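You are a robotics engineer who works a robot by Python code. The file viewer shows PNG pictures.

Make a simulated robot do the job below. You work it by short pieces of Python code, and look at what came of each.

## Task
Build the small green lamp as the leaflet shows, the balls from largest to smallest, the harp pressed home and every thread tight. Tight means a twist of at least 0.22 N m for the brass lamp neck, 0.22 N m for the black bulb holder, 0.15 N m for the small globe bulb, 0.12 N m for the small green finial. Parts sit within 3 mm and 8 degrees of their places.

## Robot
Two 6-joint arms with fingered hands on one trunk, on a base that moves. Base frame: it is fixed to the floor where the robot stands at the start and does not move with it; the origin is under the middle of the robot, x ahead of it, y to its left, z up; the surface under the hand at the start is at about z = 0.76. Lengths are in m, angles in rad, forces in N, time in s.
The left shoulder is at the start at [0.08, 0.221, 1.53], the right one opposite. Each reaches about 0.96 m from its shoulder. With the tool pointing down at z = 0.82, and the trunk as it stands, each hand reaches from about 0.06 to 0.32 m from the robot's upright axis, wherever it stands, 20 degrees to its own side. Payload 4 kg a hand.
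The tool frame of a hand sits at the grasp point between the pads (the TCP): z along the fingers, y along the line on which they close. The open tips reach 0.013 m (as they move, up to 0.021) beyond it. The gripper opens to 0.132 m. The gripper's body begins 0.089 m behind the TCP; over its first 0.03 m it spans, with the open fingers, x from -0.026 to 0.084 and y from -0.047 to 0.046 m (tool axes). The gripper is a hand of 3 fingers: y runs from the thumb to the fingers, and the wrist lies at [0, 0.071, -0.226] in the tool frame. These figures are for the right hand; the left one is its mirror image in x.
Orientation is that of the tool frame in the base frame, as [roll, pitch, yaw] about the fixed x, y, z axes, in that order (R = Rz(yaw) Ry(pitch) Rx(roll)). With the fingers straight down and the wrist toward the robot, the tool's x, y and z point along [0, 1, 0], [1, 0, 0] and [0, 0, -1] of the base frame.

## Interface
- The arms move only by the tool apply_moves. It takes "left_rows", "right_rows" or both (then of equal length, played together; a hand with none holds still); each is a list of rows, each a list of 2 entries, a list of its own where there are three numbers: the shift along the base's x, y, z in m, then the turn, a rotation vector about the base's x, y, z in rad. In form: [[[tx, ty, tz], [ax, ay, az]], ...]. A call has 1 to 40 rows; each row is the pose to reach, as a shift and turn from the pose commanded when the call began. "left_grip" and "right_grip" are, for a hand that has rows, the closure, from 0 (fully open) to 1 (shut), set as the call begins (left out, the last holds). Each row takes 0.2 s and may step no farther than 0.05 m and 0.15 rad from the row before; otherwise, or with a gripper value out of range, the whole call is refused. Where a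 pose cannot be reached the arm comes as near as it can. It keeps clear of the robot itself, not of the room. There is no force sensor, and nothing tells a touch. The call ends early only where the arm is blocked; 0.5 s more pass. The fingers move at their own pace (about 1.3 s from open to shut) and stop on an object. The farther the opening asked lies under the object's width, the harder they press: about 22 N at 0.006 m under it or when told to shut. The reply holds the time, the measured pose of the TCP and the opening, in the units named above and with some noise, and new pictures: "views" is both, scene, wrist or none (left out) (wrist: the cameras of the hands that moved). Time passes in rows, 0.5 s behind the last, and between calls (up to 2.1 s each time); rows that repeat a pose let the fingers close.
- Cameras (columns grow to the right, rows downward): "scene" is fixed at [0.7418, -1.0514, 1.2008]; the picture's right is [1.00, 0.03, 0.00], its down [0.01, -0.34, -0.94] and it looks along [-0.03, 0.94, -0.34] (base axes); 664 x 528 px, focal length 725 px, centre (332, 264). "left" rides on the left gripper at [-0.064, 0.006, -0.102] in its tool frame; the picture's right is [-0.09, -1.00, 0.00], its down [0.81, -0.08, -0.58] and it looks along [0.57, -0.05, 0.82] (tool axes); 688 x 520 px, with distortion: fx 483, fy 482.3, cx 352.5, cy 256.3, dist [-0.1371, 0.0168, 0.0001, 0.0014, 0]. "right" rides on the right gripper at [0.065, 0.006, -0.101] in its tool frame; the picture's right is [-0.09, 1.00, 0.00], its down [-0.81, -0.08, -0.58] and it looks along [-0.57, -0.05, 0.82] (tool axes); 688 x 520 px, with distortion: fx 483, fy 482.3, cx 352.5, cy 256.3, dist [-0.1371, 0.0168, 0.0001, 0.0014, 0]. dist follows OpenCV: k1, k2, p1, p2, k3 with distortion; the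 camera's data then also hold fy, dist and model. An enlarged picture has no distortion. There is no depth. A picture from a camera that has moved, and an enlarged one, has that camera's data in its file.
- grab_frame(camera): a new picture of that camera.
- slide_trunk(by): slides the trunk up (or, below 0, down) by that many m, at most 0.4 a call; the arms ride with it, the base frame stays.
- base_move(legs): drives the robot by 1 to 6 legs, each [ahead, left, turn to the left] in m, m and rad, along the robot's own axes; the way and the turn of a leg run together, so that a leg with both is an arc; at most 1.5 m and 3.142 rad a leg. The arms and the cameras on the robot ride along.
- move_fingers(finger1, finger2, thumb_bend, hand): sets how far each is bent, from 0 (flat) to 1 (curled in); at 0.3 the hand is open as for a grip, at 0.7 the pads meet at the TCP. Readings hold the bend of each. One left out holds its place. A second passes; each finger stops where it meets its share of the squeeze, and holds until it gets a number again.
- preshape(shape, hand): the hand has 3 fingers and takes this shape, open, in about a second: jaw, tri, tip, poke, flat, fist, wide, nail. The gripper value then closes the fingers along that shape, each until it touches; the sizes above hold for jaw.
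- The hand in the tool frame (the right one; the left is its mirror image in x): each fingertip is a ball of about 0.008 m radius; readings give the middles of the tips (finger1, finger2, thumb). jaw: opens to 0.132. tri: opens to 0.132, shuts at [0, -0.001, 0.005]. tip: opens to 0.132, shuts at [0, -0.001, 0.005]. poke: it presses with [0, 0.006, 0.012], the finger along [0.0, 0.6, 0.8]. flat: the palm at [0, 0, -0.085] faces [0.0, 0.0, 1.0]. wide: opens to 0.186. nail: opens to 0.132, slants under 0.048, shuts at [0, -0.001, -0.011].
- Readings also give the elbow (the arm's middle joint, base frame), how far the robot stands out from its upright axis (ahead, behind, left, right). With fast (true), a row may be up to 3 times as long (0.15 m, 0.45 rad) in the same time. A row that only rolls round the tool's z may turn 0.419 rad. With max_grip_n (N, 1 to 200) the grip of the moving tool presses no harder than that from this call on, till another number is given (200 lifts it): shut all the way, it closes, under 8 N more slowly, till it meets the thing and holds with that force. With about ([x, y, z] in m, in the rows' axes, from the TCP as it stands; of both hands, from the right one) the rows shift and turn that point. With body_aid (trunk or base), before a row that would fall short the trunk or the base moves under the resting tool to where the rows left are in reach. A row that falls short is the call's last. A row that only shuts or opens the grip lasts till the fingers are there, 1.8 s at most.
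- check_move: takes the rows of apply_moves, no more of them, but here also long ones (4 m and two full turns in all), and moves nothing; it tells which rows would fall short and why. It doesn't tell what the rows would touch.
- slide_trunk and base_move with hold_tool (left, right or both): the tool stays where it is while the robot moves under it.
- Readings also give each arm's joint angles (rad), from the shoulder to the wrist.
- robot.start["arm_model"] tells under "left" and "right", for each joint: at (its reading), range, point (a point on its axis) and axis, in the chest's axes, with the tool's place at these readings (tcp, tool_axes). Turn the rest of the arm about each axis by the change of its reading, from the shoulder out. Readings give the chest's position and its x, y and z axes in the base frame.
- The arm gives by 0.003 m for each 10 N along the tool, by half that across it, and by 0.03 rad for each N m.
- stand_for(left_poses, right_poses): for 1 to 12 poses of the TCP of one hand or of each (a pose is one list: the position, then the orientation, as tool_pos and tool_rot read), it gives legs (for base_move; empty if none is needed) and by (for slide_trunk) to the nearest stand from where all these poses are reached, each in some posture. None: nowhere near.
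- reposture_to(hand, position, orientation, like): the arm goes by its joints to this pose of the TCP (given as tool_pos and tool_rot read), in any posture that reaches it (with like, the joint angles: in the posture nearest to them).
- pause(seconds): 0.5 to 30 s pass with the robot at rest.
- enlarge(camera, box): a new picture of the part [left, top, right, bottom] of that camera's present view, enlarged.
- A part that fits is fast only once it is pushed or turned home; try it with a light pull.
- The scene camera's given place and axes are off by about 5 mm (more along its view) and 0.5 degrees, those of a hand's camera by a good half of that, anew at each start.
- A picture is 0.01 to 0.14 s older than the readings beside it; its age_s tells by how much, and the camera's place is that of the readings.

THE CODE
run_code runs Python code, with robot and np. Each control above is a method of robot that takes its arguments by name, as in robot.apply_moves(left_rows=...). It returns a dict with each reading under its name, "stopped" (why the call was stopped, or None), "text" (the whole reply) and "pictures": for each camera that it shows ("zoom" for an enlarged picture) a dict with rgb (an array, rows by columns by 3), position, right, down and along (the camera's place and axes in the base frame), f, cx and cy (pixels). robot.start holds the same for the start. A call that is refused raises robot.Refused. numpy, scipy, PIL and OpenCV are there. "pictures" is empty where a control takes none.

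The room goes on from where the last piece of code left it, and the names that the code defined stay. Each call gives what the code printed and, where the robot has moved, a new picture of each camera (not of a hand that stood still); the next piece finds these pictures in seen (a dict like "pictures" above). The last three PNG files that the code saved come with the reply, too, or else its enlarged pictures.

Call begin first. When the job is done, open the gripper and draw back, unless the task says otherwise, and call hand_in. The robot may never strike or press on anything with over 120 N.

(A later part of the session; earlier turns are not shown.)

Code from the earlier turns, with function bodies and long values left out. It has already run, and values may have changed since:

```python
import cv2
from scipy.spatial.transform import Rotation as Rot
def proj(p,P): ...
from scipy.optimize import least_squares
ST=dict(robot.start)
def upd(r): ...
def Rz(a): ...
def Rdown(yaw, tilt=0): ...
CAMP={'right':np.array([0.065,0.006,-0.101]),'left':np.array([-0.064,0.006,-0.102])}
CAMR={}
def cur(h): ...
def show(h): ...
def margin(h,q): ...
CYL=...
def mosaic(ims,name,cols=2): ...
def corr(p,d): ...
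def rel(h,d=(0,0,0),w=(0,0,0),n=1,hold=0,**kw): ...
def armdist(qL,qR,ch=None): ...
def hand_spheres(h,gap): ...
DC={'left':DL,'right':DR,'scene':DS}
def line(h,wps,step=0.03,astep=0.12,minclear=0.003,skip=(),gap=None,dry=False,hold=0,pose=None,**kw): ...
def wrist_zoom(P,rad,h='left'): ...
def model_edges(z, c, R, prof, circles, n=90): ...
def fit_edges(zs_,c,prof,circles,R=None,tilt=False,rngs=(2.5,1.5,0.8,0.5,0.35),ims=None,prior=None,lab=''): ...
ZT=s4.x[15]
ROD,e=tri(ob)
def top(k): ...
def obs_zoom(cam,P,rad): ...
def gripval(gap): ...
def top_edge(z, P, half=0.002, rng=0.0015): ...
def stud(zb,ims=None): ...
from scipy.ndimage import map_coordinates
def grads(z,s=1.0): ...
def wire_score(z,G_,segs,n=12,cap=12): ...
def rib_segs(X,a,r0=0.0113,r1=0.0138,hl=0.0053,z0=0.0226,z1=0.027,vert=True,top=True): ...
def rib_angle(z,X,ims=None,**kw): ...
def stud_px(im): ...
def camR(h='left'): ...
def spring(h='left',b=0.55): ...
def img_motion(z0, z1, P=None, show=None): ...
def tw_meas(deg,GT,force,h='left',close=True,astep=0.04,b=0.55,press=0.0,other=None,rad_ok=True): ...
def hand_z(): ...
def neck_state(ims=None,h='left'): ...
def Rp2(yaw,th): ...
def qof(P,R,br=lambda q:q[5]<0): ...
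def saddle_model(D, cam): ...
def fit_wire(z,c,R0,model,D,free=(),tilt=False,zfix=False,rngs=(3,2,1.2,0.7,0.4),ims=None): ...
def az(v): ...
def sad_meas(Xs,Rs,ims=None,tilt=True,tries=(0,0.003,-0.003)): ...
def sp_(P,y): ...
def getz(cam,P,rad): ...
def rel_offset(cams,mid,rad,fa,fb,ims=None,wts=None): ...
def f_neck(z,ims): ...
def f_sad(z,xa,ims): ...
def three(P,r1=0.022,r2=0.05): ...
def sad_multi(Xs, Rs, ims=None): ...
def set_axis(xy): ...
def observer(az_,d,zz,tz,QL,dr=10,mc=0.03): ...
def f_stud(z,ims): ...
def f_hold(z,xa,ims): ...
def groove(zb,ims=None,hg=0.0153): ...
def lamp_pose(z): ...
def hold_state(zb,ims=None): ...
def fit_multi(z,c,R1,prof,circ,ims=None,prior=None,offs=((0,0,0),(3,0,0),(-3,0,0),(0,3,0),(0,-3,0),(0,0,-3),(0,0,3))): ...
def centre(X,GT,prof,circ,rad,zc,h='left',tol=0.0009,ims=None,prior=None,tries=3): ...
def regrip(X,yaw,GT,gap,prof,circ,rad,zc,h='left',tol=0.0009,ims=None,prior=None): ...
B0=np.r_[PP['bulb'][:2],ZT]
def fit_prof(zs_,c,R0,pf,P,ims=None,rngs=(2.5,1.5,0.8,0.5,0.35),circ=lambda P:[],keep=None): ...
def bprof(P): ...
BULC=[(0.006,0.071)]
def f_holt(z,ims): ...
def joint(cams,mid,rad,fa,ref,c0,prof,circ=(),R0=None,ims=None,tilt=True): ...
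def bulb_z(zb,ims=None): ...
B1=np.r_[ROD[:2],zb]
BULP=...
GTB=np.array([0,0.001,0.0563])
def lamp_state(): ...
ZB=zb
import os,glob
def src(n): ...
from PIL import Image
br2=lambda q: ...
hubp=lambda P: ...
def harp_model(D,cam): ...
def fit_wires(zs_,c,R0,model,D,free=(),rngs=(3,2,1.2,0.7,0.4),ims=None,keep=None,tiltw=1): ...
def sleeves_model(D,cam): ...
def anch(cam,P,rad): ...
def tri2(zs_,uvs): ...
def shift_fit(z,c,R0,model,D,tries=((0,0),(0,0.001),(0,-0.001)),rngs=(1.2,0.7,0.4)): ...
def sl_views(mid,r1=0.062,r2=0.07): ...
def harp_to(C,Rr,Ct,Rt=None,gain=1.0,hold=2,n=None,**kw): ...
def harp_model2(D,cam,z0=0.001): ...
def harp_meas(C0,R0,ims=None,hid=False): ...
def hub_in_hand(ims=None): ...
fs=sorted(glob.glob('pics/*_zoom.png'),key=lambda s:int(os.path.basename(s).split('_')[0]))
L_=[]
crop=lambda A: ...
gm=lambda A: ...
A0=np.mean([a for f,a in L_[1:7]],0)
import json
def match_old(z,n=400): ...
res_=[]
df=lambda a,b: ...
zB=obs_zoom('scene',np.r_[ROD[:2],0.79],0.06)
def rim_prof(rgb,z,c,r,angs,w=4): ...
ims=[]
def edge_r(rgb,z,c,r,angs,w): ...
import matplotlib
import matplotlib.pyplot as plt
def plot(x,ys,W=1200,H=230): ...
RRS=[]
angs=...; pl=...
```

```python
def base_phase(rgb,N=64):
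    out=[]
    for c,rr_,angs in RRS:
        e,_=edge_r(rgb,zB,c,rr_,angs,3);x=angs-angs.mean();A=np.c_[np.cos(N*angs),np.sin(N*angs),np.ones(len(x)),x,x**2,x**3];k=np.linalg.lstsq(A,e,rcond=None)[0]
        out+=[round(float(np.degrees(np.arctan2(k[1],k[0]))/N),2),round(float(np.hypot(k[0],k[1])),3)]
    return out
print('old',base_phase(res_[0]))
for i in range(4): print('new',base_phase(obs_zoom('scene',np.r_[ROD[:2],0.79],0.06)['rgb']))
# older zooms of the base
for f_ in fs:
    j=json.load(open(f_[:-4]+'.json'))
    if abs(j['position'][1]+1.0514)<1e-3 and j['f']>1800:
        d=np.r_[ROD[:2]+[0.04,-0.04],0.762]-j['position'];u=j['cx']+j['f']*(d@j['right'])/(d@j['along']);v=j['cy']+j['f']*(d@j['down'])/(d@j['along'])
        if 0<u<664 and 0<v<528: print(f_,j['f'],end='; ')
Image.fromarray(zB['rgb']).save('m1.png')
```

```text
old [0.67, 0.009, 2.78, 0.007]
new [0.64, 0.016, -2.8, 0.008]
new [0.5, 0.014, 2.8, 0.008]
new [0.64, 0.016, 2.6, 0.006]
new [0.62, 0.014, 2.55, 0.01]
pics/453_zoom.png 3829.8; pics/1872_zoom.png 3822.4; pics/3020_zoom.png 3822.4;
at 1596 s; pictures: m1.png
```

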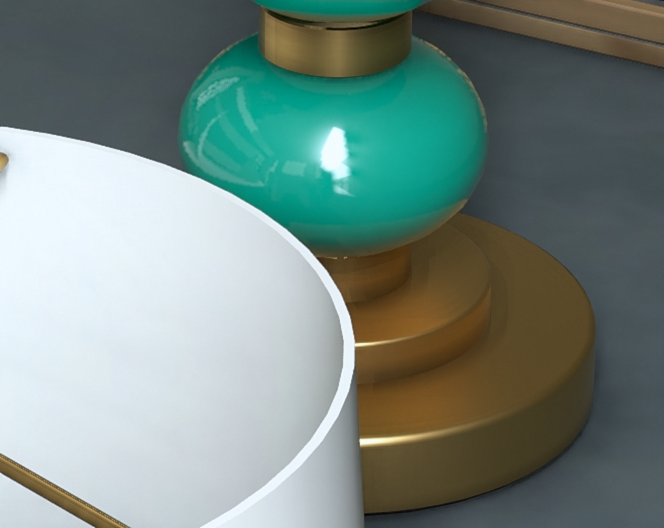

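```python
def subx(a,b,box):
    x0,y0,x1,y1=box;A=a[y0:y1,x0-4:x1+4].mean((0,2));B=b[y0:y1,x0-4:x1+4].mean((0,2))
    from scipy.ndimage import shift as sh,gaussian_filter1d as gf
    A=gf(A,0.7);B=gf(B,0.7);ts=np.arange(-3.5,3.5,0.02);er=[np.var((sh(A,t,order=3,mode='nearest')-B)[4:-4]) for t in ts];return ts[int(np.argmin(er))]
for f_,a in L_[1:]:
    print(f_[5:9],'rib %.2f'%subx(A0,a,(333,489,343,502)),'rib end %.2f'%subx(A0,a,(365,489,374,499)),'slB %.2f'%subx(A0,a,(190,445,245,480)),'slA %.2f'%subx(A0,a,(410,428,464,460)),'bulb %.2f'%subx(A0,a,(245,160,262,200)))
print('mm/px',0.8/2721*1000)
```

```text
2884 rib 0.00 rib end 0.00 slB -0.08 slA 0.10 bulb 0.00
2889 rib 0.00 rib end 0.00 slB -0.08 slA 0.10 bulb 0.02
2894 rib 0.00 rib end 0.02 slB -0.08 slA 0.10 bulb 0.02
2898 rib 0.00 rib end -0.04 slB -0.08 slA 0.10 bulb 0.02
2903 rib -0.02 rib end 0.00 slB 0.04 slA -0.08 bulb -0.02
2911 rib 0.00 rib end 0.02 slB 0.26 slA -0.32 bulb -0.02
2918 rib 0.00 rib end 0.00 slB 0.28 slA -0.32 bulb -0.02
2925 rib 0.00 rib end 0.06 slB 0.34 slA -0.36 bulb 0.00
2933 rib 0.00 rib end 0.04 slB 0.30 slA -0.32 bulb 0.00
2940 rib -0.10 rib end -0.02 slB 0.20 slA -0.32 bulb -0.06
2947 rib -0.06 rib end 0.00 slB 0.24 slA -0.34 bulb -0.02
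2956 rib 0.00 rib end -0.02 slB 0.32 slA -0.36 bulb 0.00
2963 rib 0.00 rib end 0.04 slB 0.34 slA -0.38 bulb -0.02
2970 rib -0.16 rib end -0.04 slB 0.24 slA -0.50 bulb -0.16
2977 rib -0.10 rib end -0.02 slB 0.30 slA -0.52 bulb -0.06
2985 rib 0.02 rib end 0.02 slB 0.42 slA -0.50 bulb 0.00
2992 rib -0.14 rib end -0.02 slB 0.32 slA -0.62 bulb -0.16
2999 rib -0.08 rib end 0.02 slB 0.36 slA -0.62 bulb -0.08
3006 rib 0.04 rib end 0.04 slB 0.48 slA -0.58 bulb 0.00
3025 rib 0.02 rib end 0.00 slB 0.48 slA -0.62 bulb -0.02
3032 rib 0.06 rib end 0.06 slB 0.52 slA -0.62 bulb 0.02
3039 rib 0.10 rib end 0.10 slB 0.62 slA -0.62 bulb 0.04
3046 rib 0.12 rib end 0.16 slB 0.68 slA -0.66 bulb 0.06
3053 rib 0.14 rib end 0.12 slB 0.76 slA -0.68 bulb 0.06
3060 rib 0.30 rib end 0.20 slB 0.98 slA -0.64 bulb 0.24
3067 rib 0.26 rib end 0.16 slB 0.98 slA -0.78 bulb 0.06
3075 rib 0.34 rib end 0.10 slB 1.12 slA -0.92 bulb 0.06
3083 rib 0.28 rib end 0.14 slB 1.06 slA -0.96 bulb 0.02
3097 rib 0.36 rib end 0.12 slB 1.18 slA -0.96 bulb 0.06
3104 rib 0.18 rib end 0.06 slB 1.04 slA -1.04 bulb -0.04
3111 rib 0.24 rib end 0.14 slB 1.04 slA -1.06 bulb -0.04
3121 rib 0.50 rib end 0.28 slB 1.54 slA -1.62 bulb -0.02
3130 rib 0.50 rib end 0.30 slB 1.64 slA -1.68 bulb -0.02
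3137 rib 0.50 rib end 0.30 slB 1.64 slA -1.68 bulb -0.02
3146 rib 0.50 rib end 0.28 slB 1.64 slA -1.68 bulb -0.02
mm/px 0.2940095553105476
at 1596 s; pictures: none, as the robot has not moved
```

```python
print(GTB,BULP,BULC,ZB,B0,B1)
HAZ=28.9;RSL=Rz(np.radians(HAZ));HUBL=np.array([0.7603,-0.2584,1.2030])
def harp_pts():
    P=[]
    for k in(1,-1):
        for a,b in(([0.036,0,-0.131],[0.036,0,-0.033]),([0.036,0,-0.033],[0.02,0,-0.004]),([0.02,0,-0.004],[0,0,-0.002])):
            for f in np.linspace(0,1,15): v=np.array(a)+(np.array(b)-a)*f;P.append(np.r_[HUBL+RSL@(v*[k,1,1]),0.002])
    P+=[np.r_[HUBL,0.012],np.r_[HUBL+[0,0,0.013],0.004]];return np.array(P)
HPT=harp_pts()
def harp_clear(h,p,R,gap):
    c,r=hand_spheres(h,gap);W=p+c@R.T;return round(float((np.linalg.norm(W[:,None]-HPT[None,:,:3],axis=2)-r[:,None]-HPT[None,:,3]).min()),4)
XB=np.r_[ROD[:2],ZB]
for y in(124,119,110,105):
    R=Rdown(np.radians(y));P_=XB-R@GTB;q=qof(P_,R,br2);print(y,P_.round(4),harp_clear('left',P_,R,0.036),harp_clear('left',P_,R,0.065),q.round(2),round(margin('left',q),2),round(armdist(q,ST['right_joint angles']),3))
show('left')
```

```text
[0.     0.001  0.0563] [(0.0172, 0.04), (0.0206, 0.044), (0.0218, 0.0465), (0.0218, 0.057), (0.0211, 0.06), (0.0199, 0.062), (0.0181, 0.0642), (0.006, 0.0715)] [(0.006, 0.071)] 1.099017887981173 [0.9209 0.0659 0.7673] [ 0.7593 -0.2585  1.1067]
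124 [ 0.7599 -0.2594  1.1553] 0.0216 0.0233 [-0.41  0.79  0.    1.27  0.18 -1.39  2.89] 0.11 0.063
119 [ 0.7598 -0.2594  1.1553] 0.0233 0.0233 [-0.4   0.8   0.    1.26  0.24 -1.4   2.81] 0.2 0.064
110 [ 0.7597 -0.2595  1.1553] 0.021 0.0233 [-0.39  0.81  0.    1.23  0.35 -1.43  2.65] 0.35 0.069
105 [ 0.7596 -0.2595  1.1553] 0.0186 0.0233 [-0.38  0.82  0.    1.21  0.4  -1.45  2.57] 0.43 0.072
left pos [ 0.7601 -0.2612  1.2581] rot [-3.137 -0.003 -2.652] gap 0.0527 q [-0.403  0.93   0.     1.33   0.253 -1.595  2.843] t 1595.7
at 1596 s; pictures: none, as the robot has not moved
```

```python
R=Rdown(np.radians(121));P_=XB-R@GTB
line('left',[(P_+[0,0,0.08],R)],hold=3,grip=gripval(0.07),max_grip_n=7)
line('left',[(P_,R)],step=0.015,hold=2,skip=('bulbL','holderL','rod'))
ims=[]
try:
    Xb=centre(XB,GTB,BULP,BULC,0.035,0.055,ims=ims,prior=[10,10,3000])
except AssertionError as e: print('fit',e)
ims=[ims[-1],obs_zoom('scene',np.r_[ROD[:2],1.137],0.073)['rgb']];mosaic(ims,'m1.png',2);show('left')
```

```text
line 1 clear (0.053, 'bulbL') margin 0.13 arms 0.081
line 6 clear (0.07, 'slB') margin 0.13 arms 0.063
grip off [ 0.3  0.2 -0.4] [0.75] 1 left pos [ 0.7609 -0.2592  1.1555] rot [-3.137  0.001 -2.6  ] gap 0.0687 q [-0.408  0.778  0.     1.297  0.216 -1.403  2.843] t 1598.9
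at 1599 s; pictures: scene, left, m1.png
```

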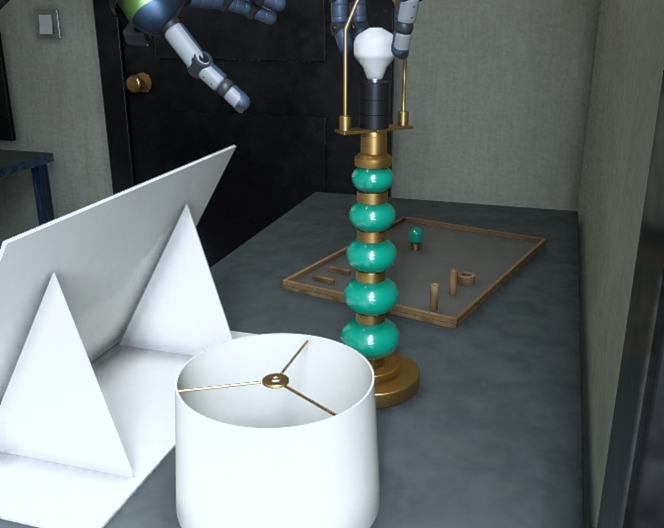

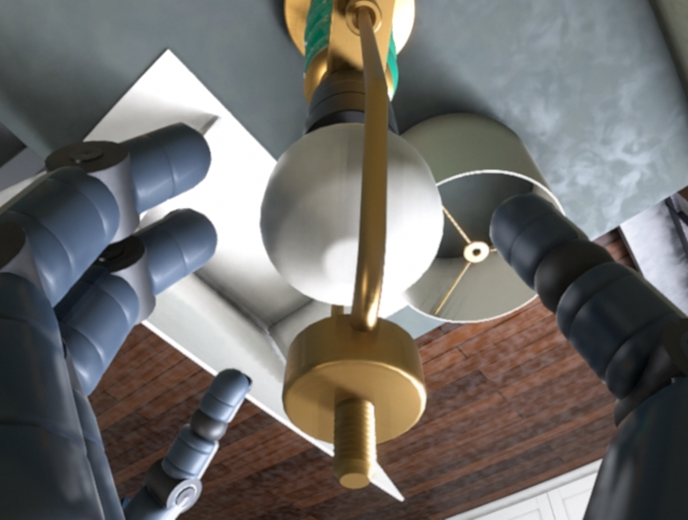

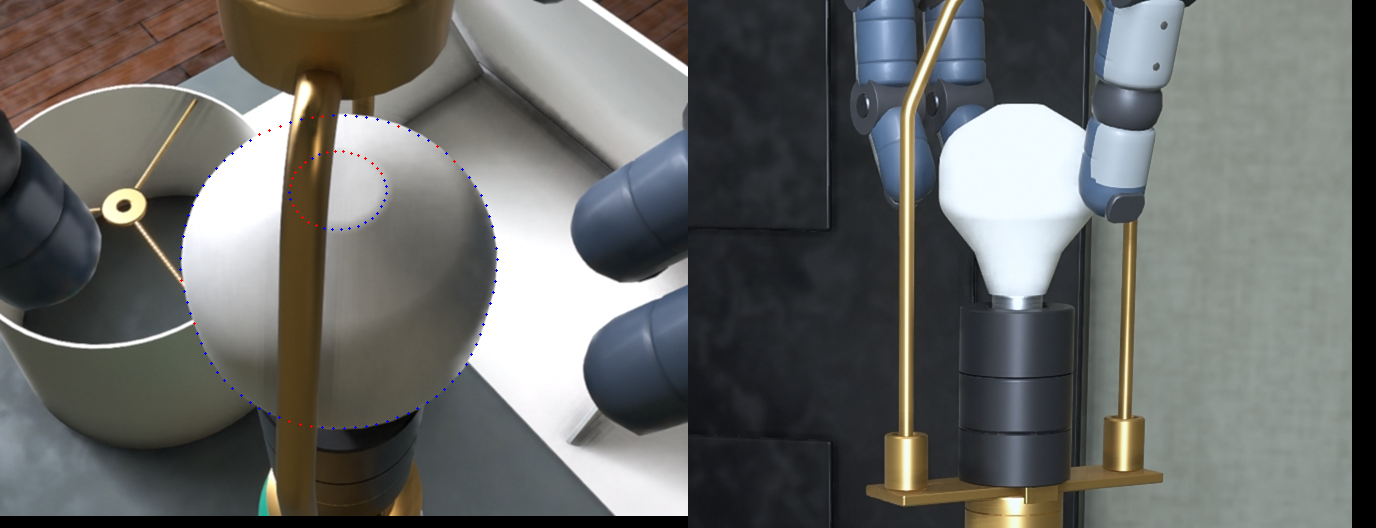

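```python
def marks():
    a=np.mean([obs_zoom('scene',np.r_[ROD[:2],1.137],0.073)['rgb'].astype(float) for i in range(2)],0)
    print('rib %.2f'%subx(A0,a,(333,489,343,502)),'slB %.2f'%subx(A0,a,(190,445,245,480)),'slA %.2f'%subx(A0,a,(410,428,464,460)),'holder %.2f'%subx(A0,a,(378,440,394,460)),
      'base',np.mean([base_phase(obs_zoom('scene',np.r_[ROD[:2],0.79],0.06)['rgb']) for i in range(3)],0).round(3));return a
marks()
T_=tw_meas(5,GTB,7,astep=0.007,b=0.5)
a=marks()
Image.fromarray(a.astype(np.uint8)).save('m1.png')
```

```text
rib 0.50 slB 1.64 slA -1.70 holder 0.02 base [ 0.543  0.017 -2.56   0.007]
spring [-0.0001  0.0007 -0.0051] later [-0.0023  0.0005 -0.0039] -> 0.17 / 0.13 Nm gap 0.0357
rib 0.10 slB 0.86 slA -0.90 holder 0.00 base [0.493 0.015 2.717 0.007]
at 1607 s; pictures: scene, left, m1.png
```

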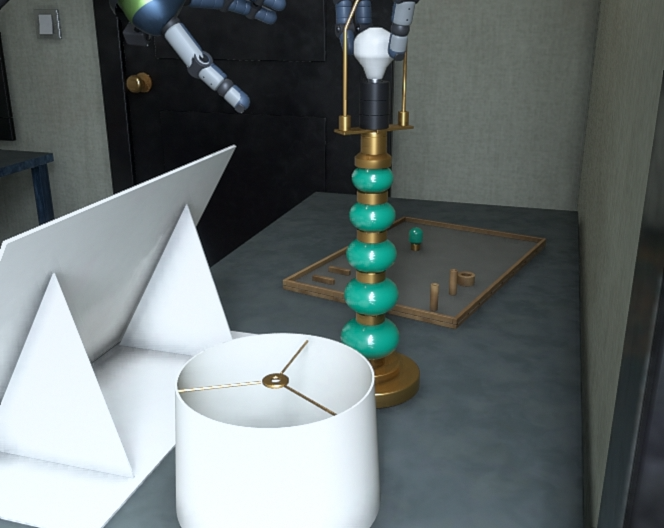

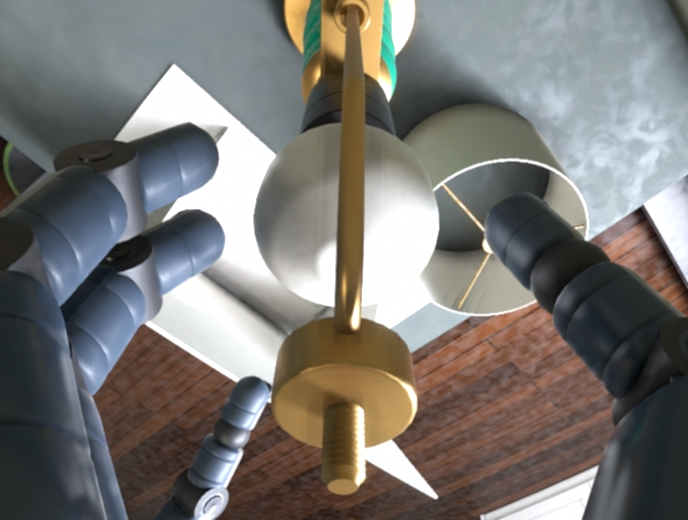

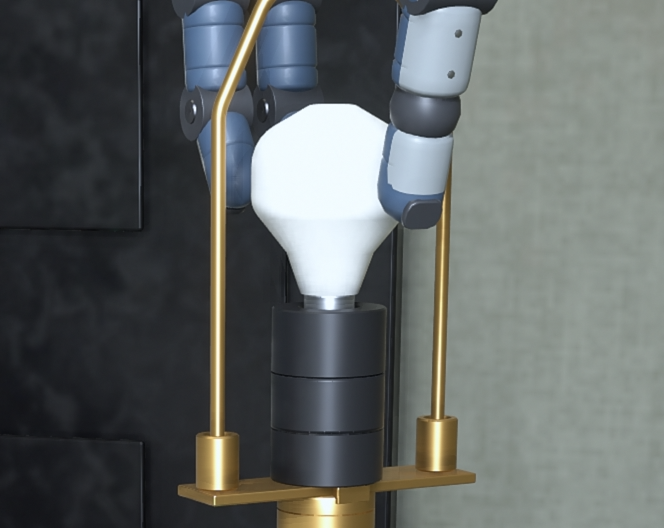

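```python
Xb=regrip(XB,123,GTB,0.066,BULP,BULC,0.035,0.055,prior=[10,10,3000])
T_=tw_meas(12,GTB,7,astep=0.007,b=0.5)
a=marks()
Image.fromarray(a.astype(np.uint8)).save('m1.png')
```

```text
grip off [ 0.  -0.5 -0.8] [0.79] 0 spring [-0.0046 -0.0026 -0.0064] later [-0.0039 -0.0024 -0.0055] -> 0.21 / 0.18 Nm gap 0.0347
rib 0.08 slB -0.14 slA 0.12 holder -0.02 base [0.667 0.015 2.657 0.01 ]
at 1619 s; pictures: scene, left, m1.png
```

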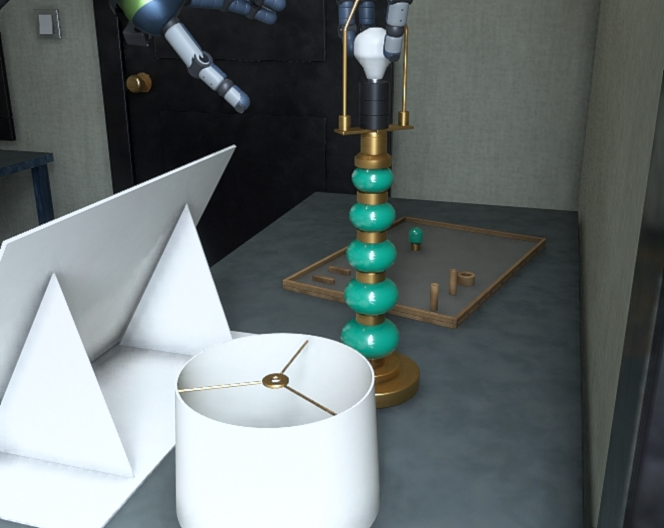

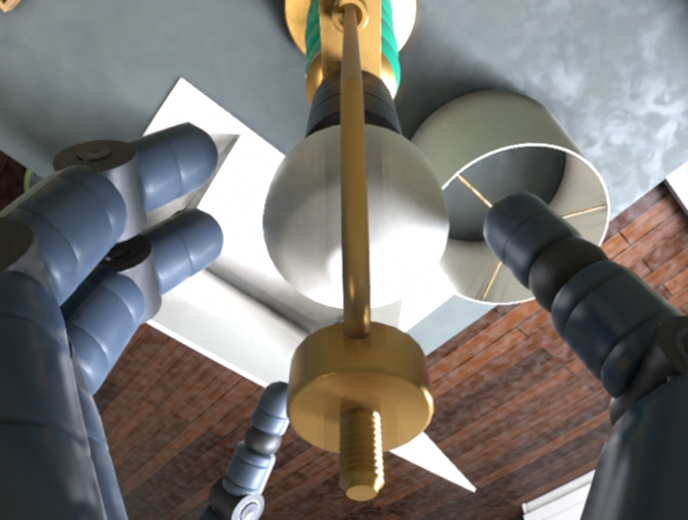

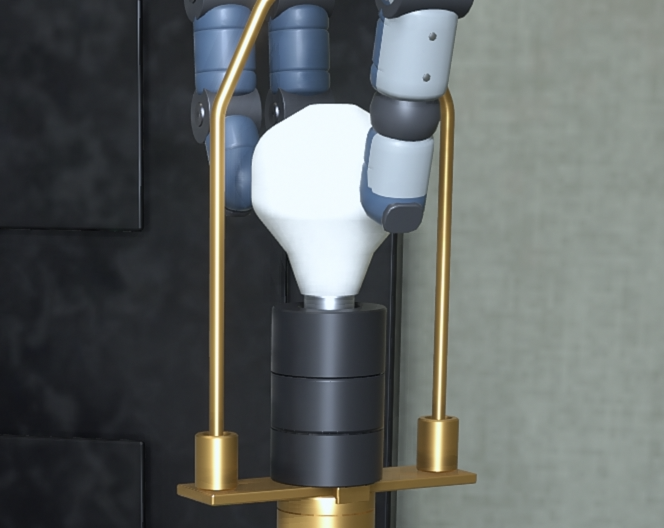

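```python
def outline_res(z,X,prof,n=500):
    L,N=model_edges(z,X,np.eye(3),prof,[],n=n);uv=proj(z,X+L);N=N*np.sign(((uv-uv.mean(0))*N).sum(1))[:,None]
    a=cv2.GaussianBlur(z['rgb'].astype(np.float32).mean(2),(0,0),1.0);t=np.arange(-4,4.01,0.25)
    xy=uv[:,None,:]+N[:,None,:]*t[None,:,None]-0.5;S=map_coordinates(a,[xy[...,1],xy[...,0]],order=3,mode='nearest');g=np.abs(np.gradient(S,axis=1))
    w=g.max(1);g2=np.maximum(g-0.5*w[:,None],0);e=(g2*t).sum(1)/np.maximum(g2.sum(1),1e-9)
    return np.arctan2(L[:,1],L[:,0]),e,w*4,L
def facet(ph,e,w,Ns,wmin=8):
    from scipy.ndimage import gaussian_filter1d as gf
    ok=(w>wmin)&(np.abs(e)<2.5);e2=e-gf(e*ok,14,mode='wrap')/np.maximum(gf(ok*1.0,14,mode='wrap'),1e-6);ok&=np.abs(e2)<1.3;out=[]
    for N in Ns:
        A=np.c_[np.cos(N*ph),np.sin(N*ph)][ok];k=np.linalg.lstsq(A,e2[ok],rcond=None)[0];out.append((N,round(float(np.hypot(*k)),2),round(float(np.degrees(np.arctan2(k[1],k[0]))/N),2)))
    return out,ok.mean()
def bulb_phase(z=None,Ns=(20,24,28,32),prn=True):
    z=z or wrist_zoom(XB+[0,0,0.055],0.035);X,_,inl=fit_edges(z,XB,BULP,[],prior=[10,10,300]);ph,e,w,L=outline_res(z,X,BULP);o,f=facet(ph,e,w,Ns)
    if prn: print(inl,o,round(f,2))
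    return o
o=bulb_phase(Ns=range(12,50,2))
```

```text
[0.6] [(12, 0.11, 1.23), (14, 0.1, -9.69), (16, 0.13, 3.41), (18, 0.11, -3.37), (20, 0.06, 4.58), (22, 0.06, 0.57), (24, 0.04, 5.64), (26, 0.08, -3.58), (28, 0.06, 4.4), (30, 0.11, -2.04), (32, 0.29, -5.11), (34, 0.07, -0.11), (36, 0.08, -3.33), (38, 0.02, 2.45), (40, 0.09, -3.71), (42, 0.06, -0.04), (44, 0.09, -4.04), (46, 0.07, 1.42), (48, 0.05, -2.58)] 0.64
at 1619 s; pictures: 3221_zoom.png
```

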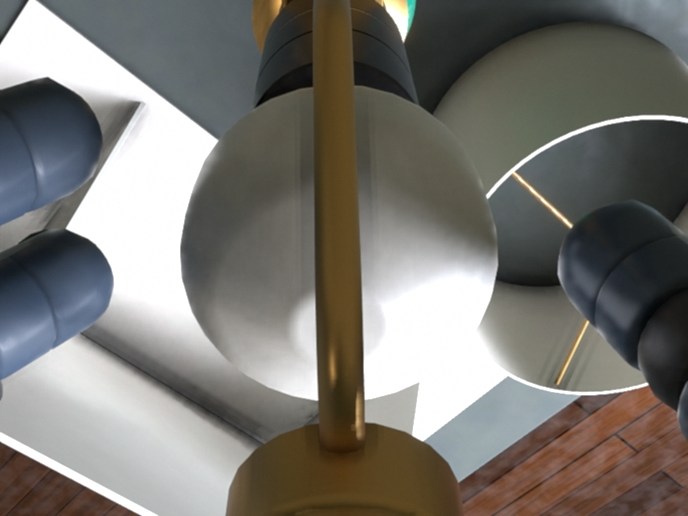

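```python
def loadz(f_,cam='left'):
    j=json.load(open(f_[:-4]+'.json'));z={k:(np.array(v) if isinstance(v,list) else v) for k,v in j.items()};z['rgb']=np.array(Image.open(f_).convert('RGB'));return corr(z,DC[cam])
fs=sorted(glob.glob('pics/*_zoom.png'),key=lambda s:int(os.path.basename(s).split('_')[0]))
for f_ in fs[-420:]:
    j=json.load(open(f_[:-4]+'.json'));P_=np.array(j['position'])
    if np.linalg.norm(P_[:2]-ROD[:2])<0.08 and 1.25<P_[2]<1.265:
        z=loadz(f_);uv=proj(z,XB+[0,0,0.055])
        if np.linalg.norm(uv-[344,258])<60 and 800<z['f']<1050: print(f_,end=' ');bulb_phase(z,Ns=(32,))
for i in range(3): bulb_phase(Ns=(32,))
Image.fromarray(z['rgb']).save('m1.png')
```

```text
pics/3164_zoom.png [0.79] [(32, 0.17, -0.62)] 0.71
pics/3167_zoom.png [0.81] [(32, 0.16, -0.29)] 0.75
pics/3201_zoom.png [0.8] [(32, 0.19, -1.63)] 0.76
pics/3221_zoom.png [0.77] [(32, 0.28, -4.98)] 0.64
[0.76] [(32, 0.28, -5.1)] 0.64
[0.78] [(32, 0.27, -5.12)] 0.64
[0.63] [(32, 0.28, -5.16)] 0.64
at 1619 s; pictures: m1.png
```

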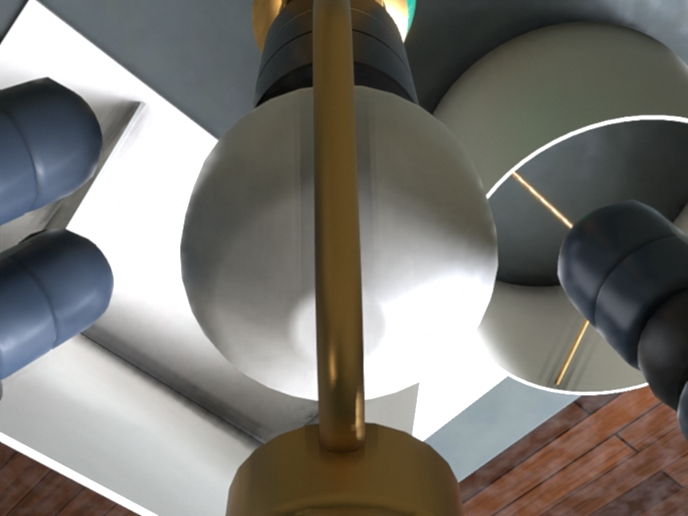

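```python
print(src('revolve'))
for y in(117,123):
    R=Rdown(np.radians(y));line('left',[(XB-R@GTB,R)],hold=2,skip=('bulbL','holderL','rod'));print(y,end=' ');bulb_phase(Ns=(32,))
zr=obs_zoom('right',np.r_[ROD[:2],1.093],0.03)
zr2=obs_zoom('right',np.r_[ROD[:2],1.1165],0.018)
mosaic([np.rot90(zr['rgb'],2),np.rot90(zr2['rgb'],2)],'m1.png',2)
```

```text
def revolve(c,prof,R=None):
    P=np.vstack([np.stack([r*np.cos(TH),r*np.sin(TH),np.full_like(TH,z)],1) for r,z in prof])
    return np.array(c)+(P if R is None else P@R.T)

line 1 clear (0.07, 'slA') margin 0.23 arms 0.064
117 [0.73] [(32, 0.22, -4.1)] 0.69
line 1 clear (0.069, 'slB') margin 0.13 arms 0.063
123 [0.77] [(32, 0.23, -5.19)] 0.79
at 1621 s; pictures: scene, left, m1.png
```

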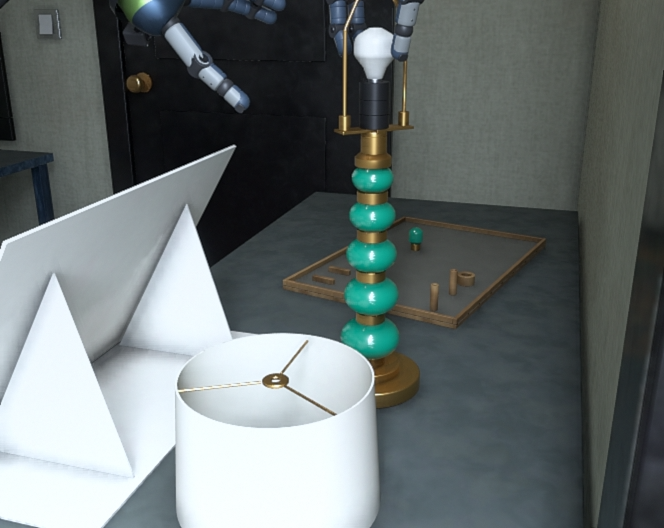

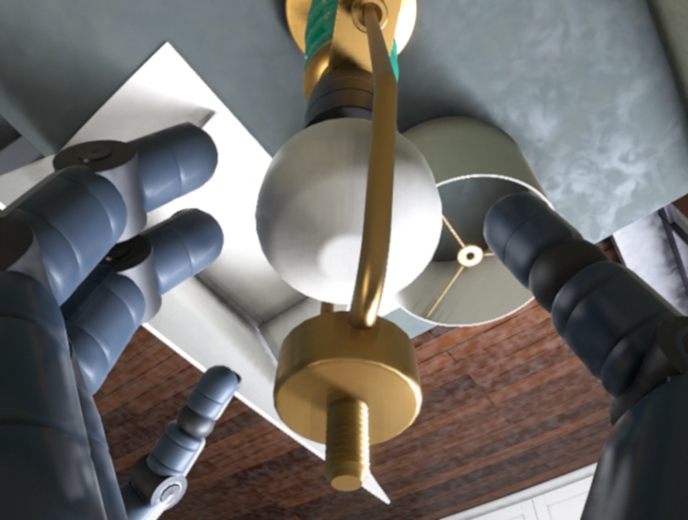

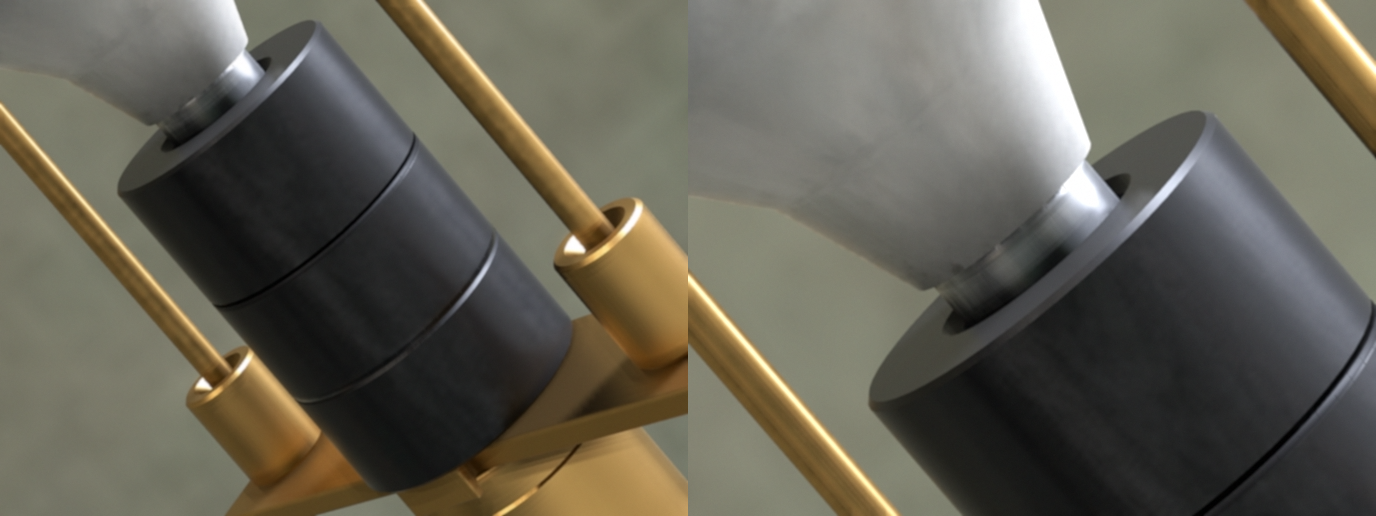

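```python
zh=wrist_zoom(np.r_[ROD[:2],1.075]+0.012*RSL[:,0],0.016)
Image.fromarray(np.ascontiguousarray(np.rot90(gm(zh['rgb'].astype(float)),2))).save('m1.png');print(zh['f'])
```

```text
2589.6
at 1621 s; pictures: m1.png
```

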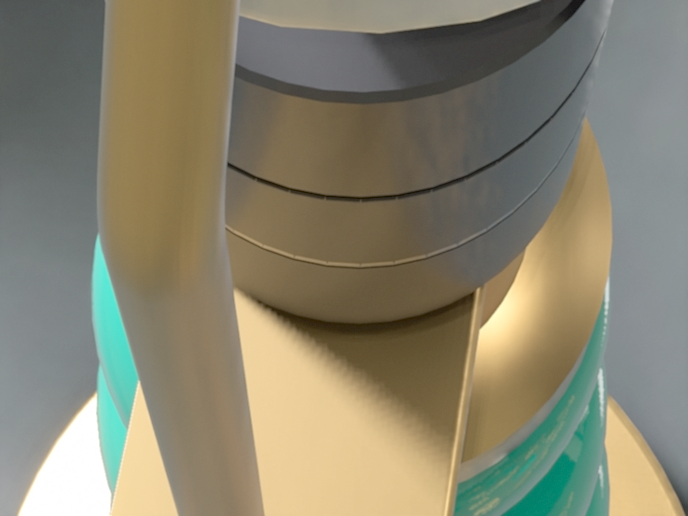

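```python
def holder_phase(ims=None,Ns=(40,)):
    z=wrist_zoom(np.r_[ROD[:2],1.08]+0.012*RSL[:,0],0.016);a=cv2.GaussianBlur(z['rgb'].astype(np.float32).mean(2),(0,0),0.7)
    caz=np.arctan2(*(z['position']-np.r_[ROD[:2],0])[1::-1]);angs=caz+np.radians(np.arange(-24,62,0.25));out=[]
    def samp(c,t):
        P=lambda dz:np.c_[c[0]+0.0158*np.cos(angs),c[1]+0.0158*np.sin(angs),np.full(len(angs),c[2]+dz)]
        uv=proj(z,P(0));d=np.gradient(uv,axis=0);d/=np.linalg.norm(d,axis=1)[:,None];N=np.c_[d[:,1],-d[:,0]];xy=uv[:,None]+N[:,None]*t[None,:,None]-0.5
        return map_coordinates(a,[xy[...,1],xy[...,0]],order=1,mode='nearest'),uv,N
    nl=np.array([-np.sin(caz),np.cos(caz),0])
    for zg in(1.0838,1.0995):
        c0=np.r_[ROD[:2],zg];best=None
        for dz in np.arange(-0.004,0.0041,0.0002):
            for dl in np.arange(-0.0012,0.00121,0.0002):
                S,_,_=samp(c0+[0,0,dz]+dl*nl,np.array([-4,0,4.]));s=(np.minimum(S[:,0],S[:,2])-S[:,1]).mean()
                if best is None or s>best[0]: best=(s,c0+[0,0,dz]+dl*nl)
        c=best[1];t=np.arange(-3,3.01,0.25)
        for it in range(2):
            S,uv,N=samp(c,t);w=np.maximum(np.minimum(S[:,:1],S[:,-1:])-S,0);e=(w*t).sum(1)/np.maximum(w.sum(1),1e-6);E=uv+N*e[:,None];ww=np.clip(w.max(1)/10,0,1)
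            x=least_squares(lambda x:((samp(c+[0,0,x[0]]+x[1]*nl,t[:1])[1]-E)*N).sum(1)*ww,[0,0.],x_scale=1e-4,loss='cauchy',f_scale=0.5).x;c=c+[0,0,x[0]]+x[1]*nl
        S,uv,N=samp(c,t);dk=np.maximum((S[:,:1]+S[:,-1:])/2-S,0).sum(1)
        from scipy.ndimage import gaussian_filter1d as gf
        dk=gf(dk,30)-dk
        for n in Ns:
            k=(dk*np.exp(1j*n*angs)).mean();out.append((n,round(float(abs(k)),1),round(float(np.degrees(np.angle(k))/n),2)))
        if ims is not None: ims.append(plot(np.degrees(angs),[dk]))
    print('holder',out);return out
ims=[];holder_phase(ims,Ns=(32,36,40,44,48));Image.fromarray(np.vstack(ims)).save('m1.png')
```

```text
holder [(32, 1.1, 2.33), (36, 2.0, 3.07), (40, 2.3, -3.19), (44, 6.6, -3.43), (48, 7.4, 2.01), (32, 4.2, 3.21), (36, 1.9, 4.44), (40, 4.1, 4.37), (44, 3.0, 2.31), (48, 5.8, 1.61)]
at 1621 s; pictures: m1.png
```

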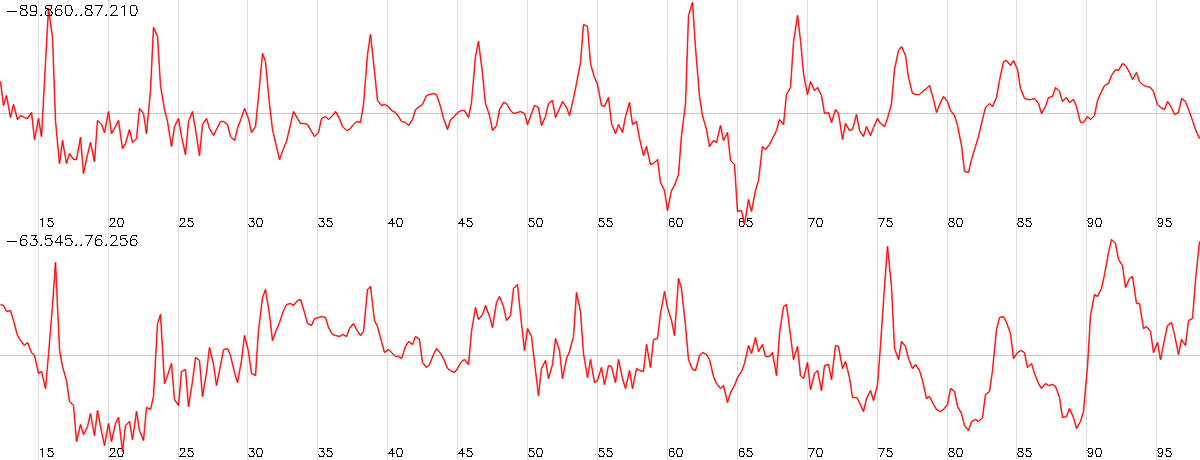

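```python
s_=src('holder_phase').replace("dk=gf(dk,30)-dk","dk=gf(dk,4)-dk").replace("k=(dk*np.exp(1j*n*angs)).mean();out.append((n,round(float(abs(k)),1),round(float(np.degrees(np.angle(k))/n),2)))",
 "ps=np.arange(0,7.5,0.05);sc=[np.interp(p_+7.5*np.arange(2,8),np.degrees(angs),gf(dk,1),left=0,right=0).sum() for p_ in ps];out.append((round(float(ps[np.argmax(sc)]),2),round(float(max(sc)))))")
exec(s_)
holder_phase();bulb_phase(Ns=(32,))
def bulb_round(F,deg=12,astep=0.007):
    T=tw_meas(deg,GTB,F,astep=astep,b=0.5);bulb_phase(Ns=(32,))
    regrip(XB,123,GTB,0.066,BULP,BULC,0.035,0.055,prior=[10,10,3000]);print();bulb_phase(Ns=(32,));holder_phase();a=marks();return a
centre(XB,GTB,BULP,BULC,0.035,0.055,prior=[10,10,3000])
a=bulb_round(7)
Image.fromarray(a.astype(np.uint8)).save('m1.png')
```

```text
holder [(1.05, 156), (1.25, 116)]
[0.79] [(32, 0.23, -5.2)] 0.79
grip off [-0.2 -0.4  0.5] [0.81] 1 spring [ 0.0008 -0.0006 -0.0046] later [ 0.0014 -0.0007 -0.0027] -> 0.15 / 0.09 Nm gap 0.0363
[0.69] [(32, 0.25, -5.59)] 0.66
grip off [ 0.4  0.3 -0.6] [0.73] 1 
[0.81] [(32, 0.2, 5.25)] 0.77
holder [(6.7, 61), (0.0, 54)]
rib 0.08 slB -0.10 slA 0.10 holder 0.00 base [0.46  0.015 2.623 0.009]
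at 1634 s; pictures: scene, left, m1.png
```

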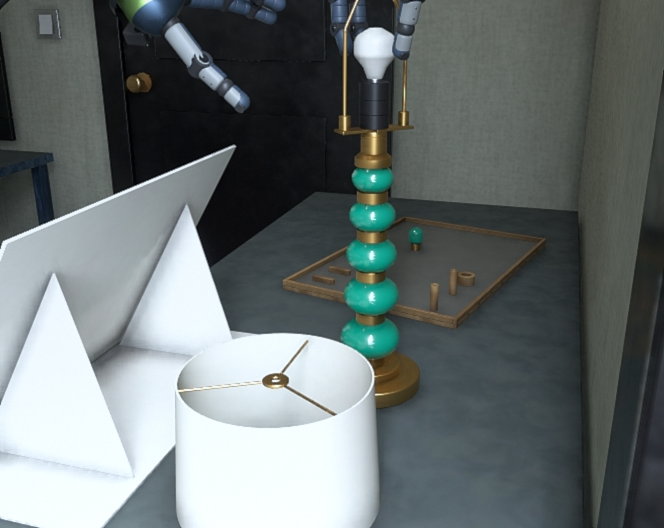

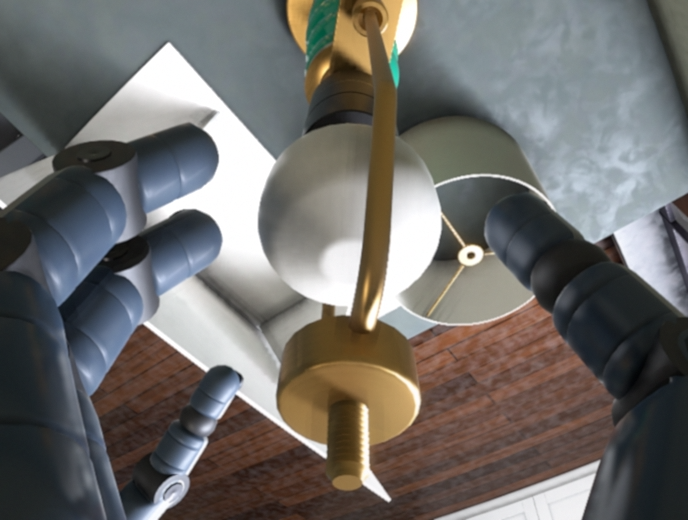

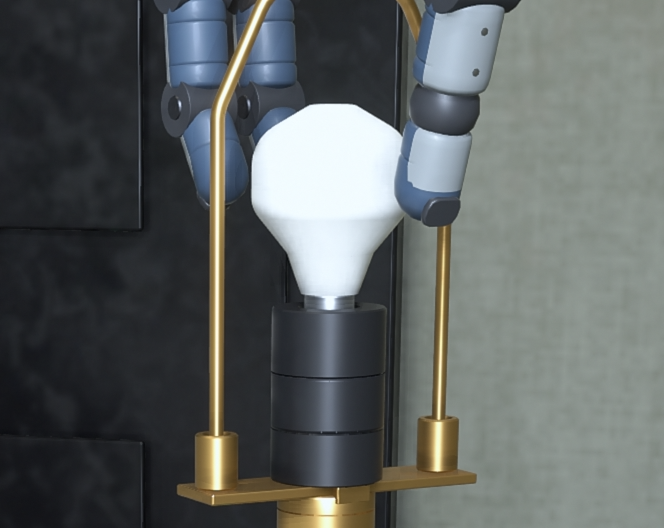

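```python
ims=[];holder_phase(ims);holder_phase(ims)
zh=wrist_zoom(np.r_[ROD[:2],1.08]+0.012*RSL[:,0],0.016)
M_=np.vstack(ims[:2]);im2=np.zeros((516,1200,3),np.uint8);im2[:,:688]=np.rot90(gm(zh['rgb'].astype(float)),2)
Image.fromarray(np.vstack([M_,im2])).save('m1.png')
```

```text
holder [(6.7, 50), (7.45, 44)]
holder [(6.75, 60), (7.45, 48)]
at 1634 s; pictures: m1.png
```

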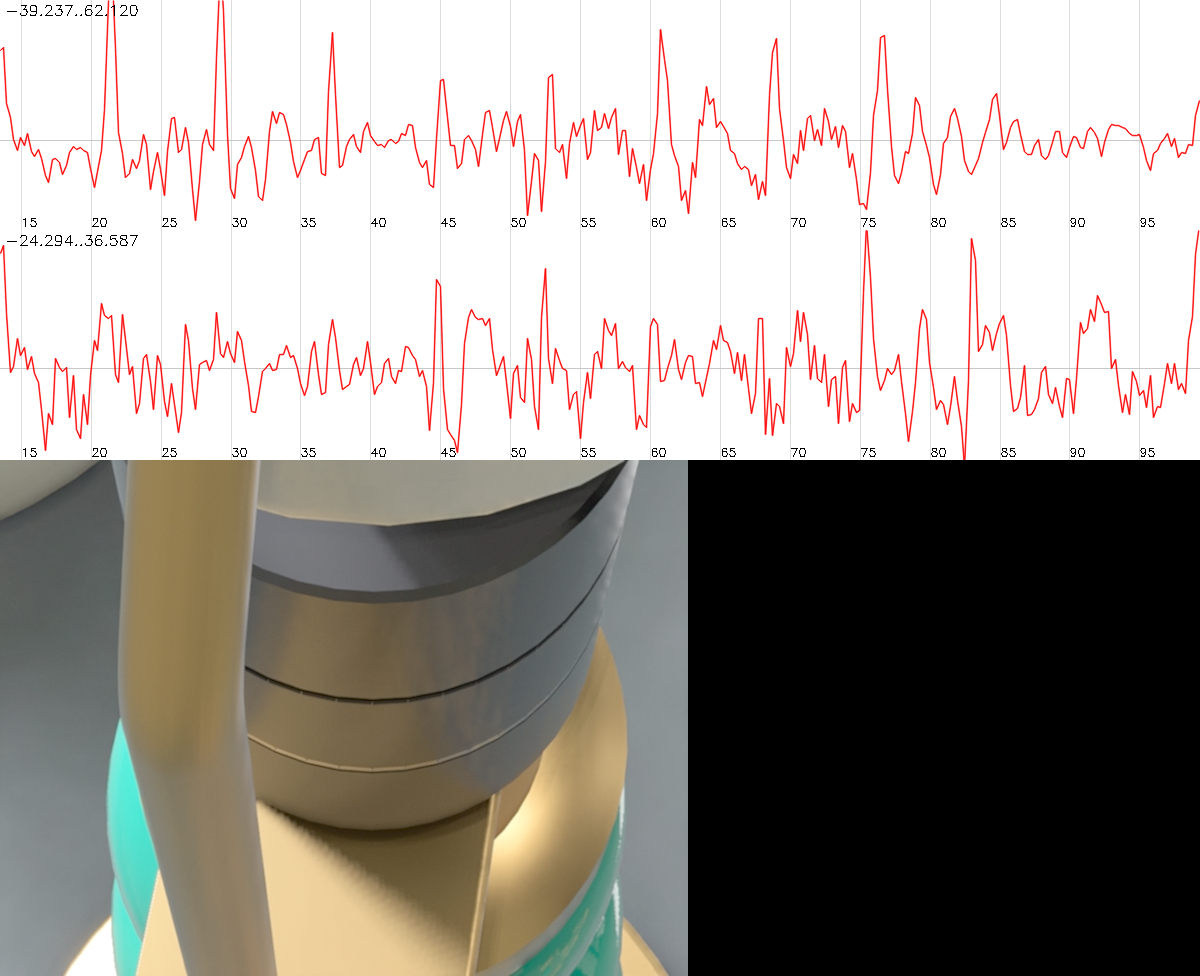

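```python
s_=s_.replace("print('holder',out)","print('holder',out,((c-c0)*1000).round(1))").replace("np.arange(2,8)","np.arange(4,7)");exec(s_)
holder_phase()
a=bulb_round(12)
Image.fromarray(a.astype(np.uint8)).save('m1.png')
```

```text
holder [(7.45, 42), (7.45, 35)] [-0.2  0.2 -3. ]
spring [-0.0002  0.0026 -0.0066] later [-0.0001  0.0022 -0.0049] -> 0.22 / 0.16 Nm gap 0.0362
[0.72] [(32, 0.16, -1.84)] 0.67
grip off [-0.1  0.2  0. ] [0.78] 1 
[0.89] [(32, 0.18, -2.13)] 0.78
holder [(5.55, 38), (5.8, 35)] [ 0.7 -0.9 -3.1]
rib -0.26 slB -0.30 slA 0.16 holder 0.02 base [0.527 0.015 2.57  0.013]
at 1646 s; pictures: scene, m1.png
```

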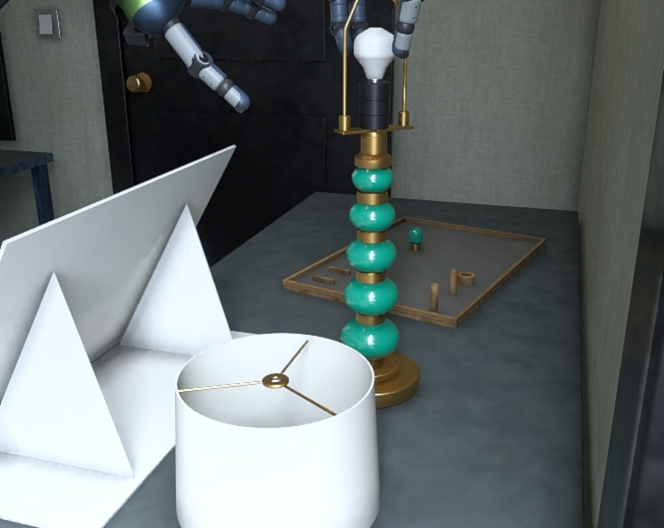

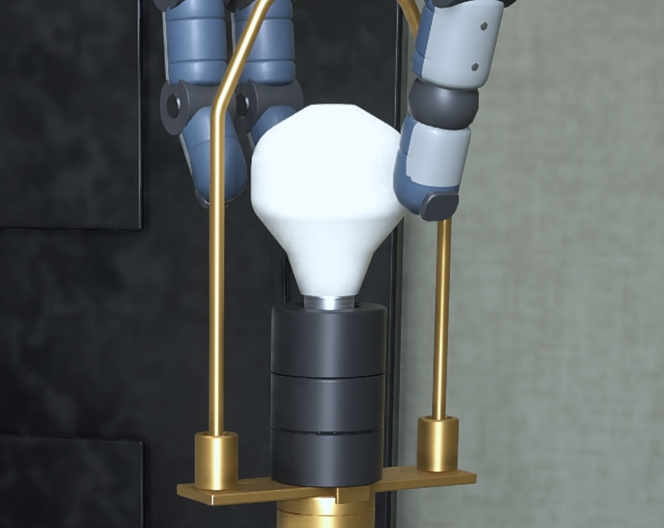

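```python
def push_meas(F,d,h='left',b=0.5,n=30):
    upd(robot.apply_moves(**{h+'_rows':[[[0,0,0],[0,0,0]]]*4,h+'_grip':1.0},max_grip_n=F));z0=robot.grab_frame(camera=h)['pictures'][h]
    r=upd(robot.apply_moves(**{h+'_rows':[[[0,0,-d*i/n],[0,0,0]] for i in range(1,n+1)]},views='wrist'));z=r['pictures'][h];p1=cur(h)[0]
    upd(robot.pause(seconds=0.5));z2=robot.grab_frame(camera=h)['pictures'][h]
    upd(robot.move_fingers(hand=h,finger1=b,finger2=b,thumb_bend=b));upd(robot.pause(seconds=0.6));z3=robot.grab_frame(camera=h)['pictures'][h]
    Rc=lambda z:np.array([z['right'],z['down'],z['along']]).T
    T=lambda z:z['position']-Rc(z)@CAMR[h].T@CAMP[h]
    print('F',F,'start',((T(z0)-T(z3))*1000).round(2),'loaded',((T(z)-T(z3))*1000).round(2),'later',((T(z2)-T(z3))*1000).round(2),'rot',Rot.from_matrix(Rc(z3)@Rc(z).T).as_rotvec().round(4),'-> %.1f N'%((T(z)-T(z3))[2]/0.0003))
R=Rdown(np.radians(119));line('left',[(XB-R@GTB+[0,0,0.004],R)],hold=2,skip=('bulbL','holderL','rod'))
centre(XB,GTB+[0,0,0.004],BULP,BULC,0.035,0.055,prior=[10,10,3000]);print()
push_meas(7,0.009)
rel('left',[0,0,0.009],n=2,hold=2)
bulb_phase(Ns=(32,));a=marks()
Image.fromarray(a.astype(np.uint8)).save('m1.png')
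```

```text
line 1 clear (0.073, 'slB') margin 0.19 arms 0.064
grip off [-0.7 -0.2 -0.4] [0.71] 1 
F 7 start [ 1.16 -0.21 12.4 ] loaded [ 0.   -0.01  8.81] later [-0.16  0.08  8.59] rot [ 0.0051  0.0053 -0.0017] -> 29.4 N
[0.74] [(32, 0.13, -1.7)] 0.68
rib -0.22 slB -0.10 slA -0.10 holder 0.00 base [0.38  0.013 2.62  0.01 ]
at 1659 s; pictures: scene, left, m1.png
```

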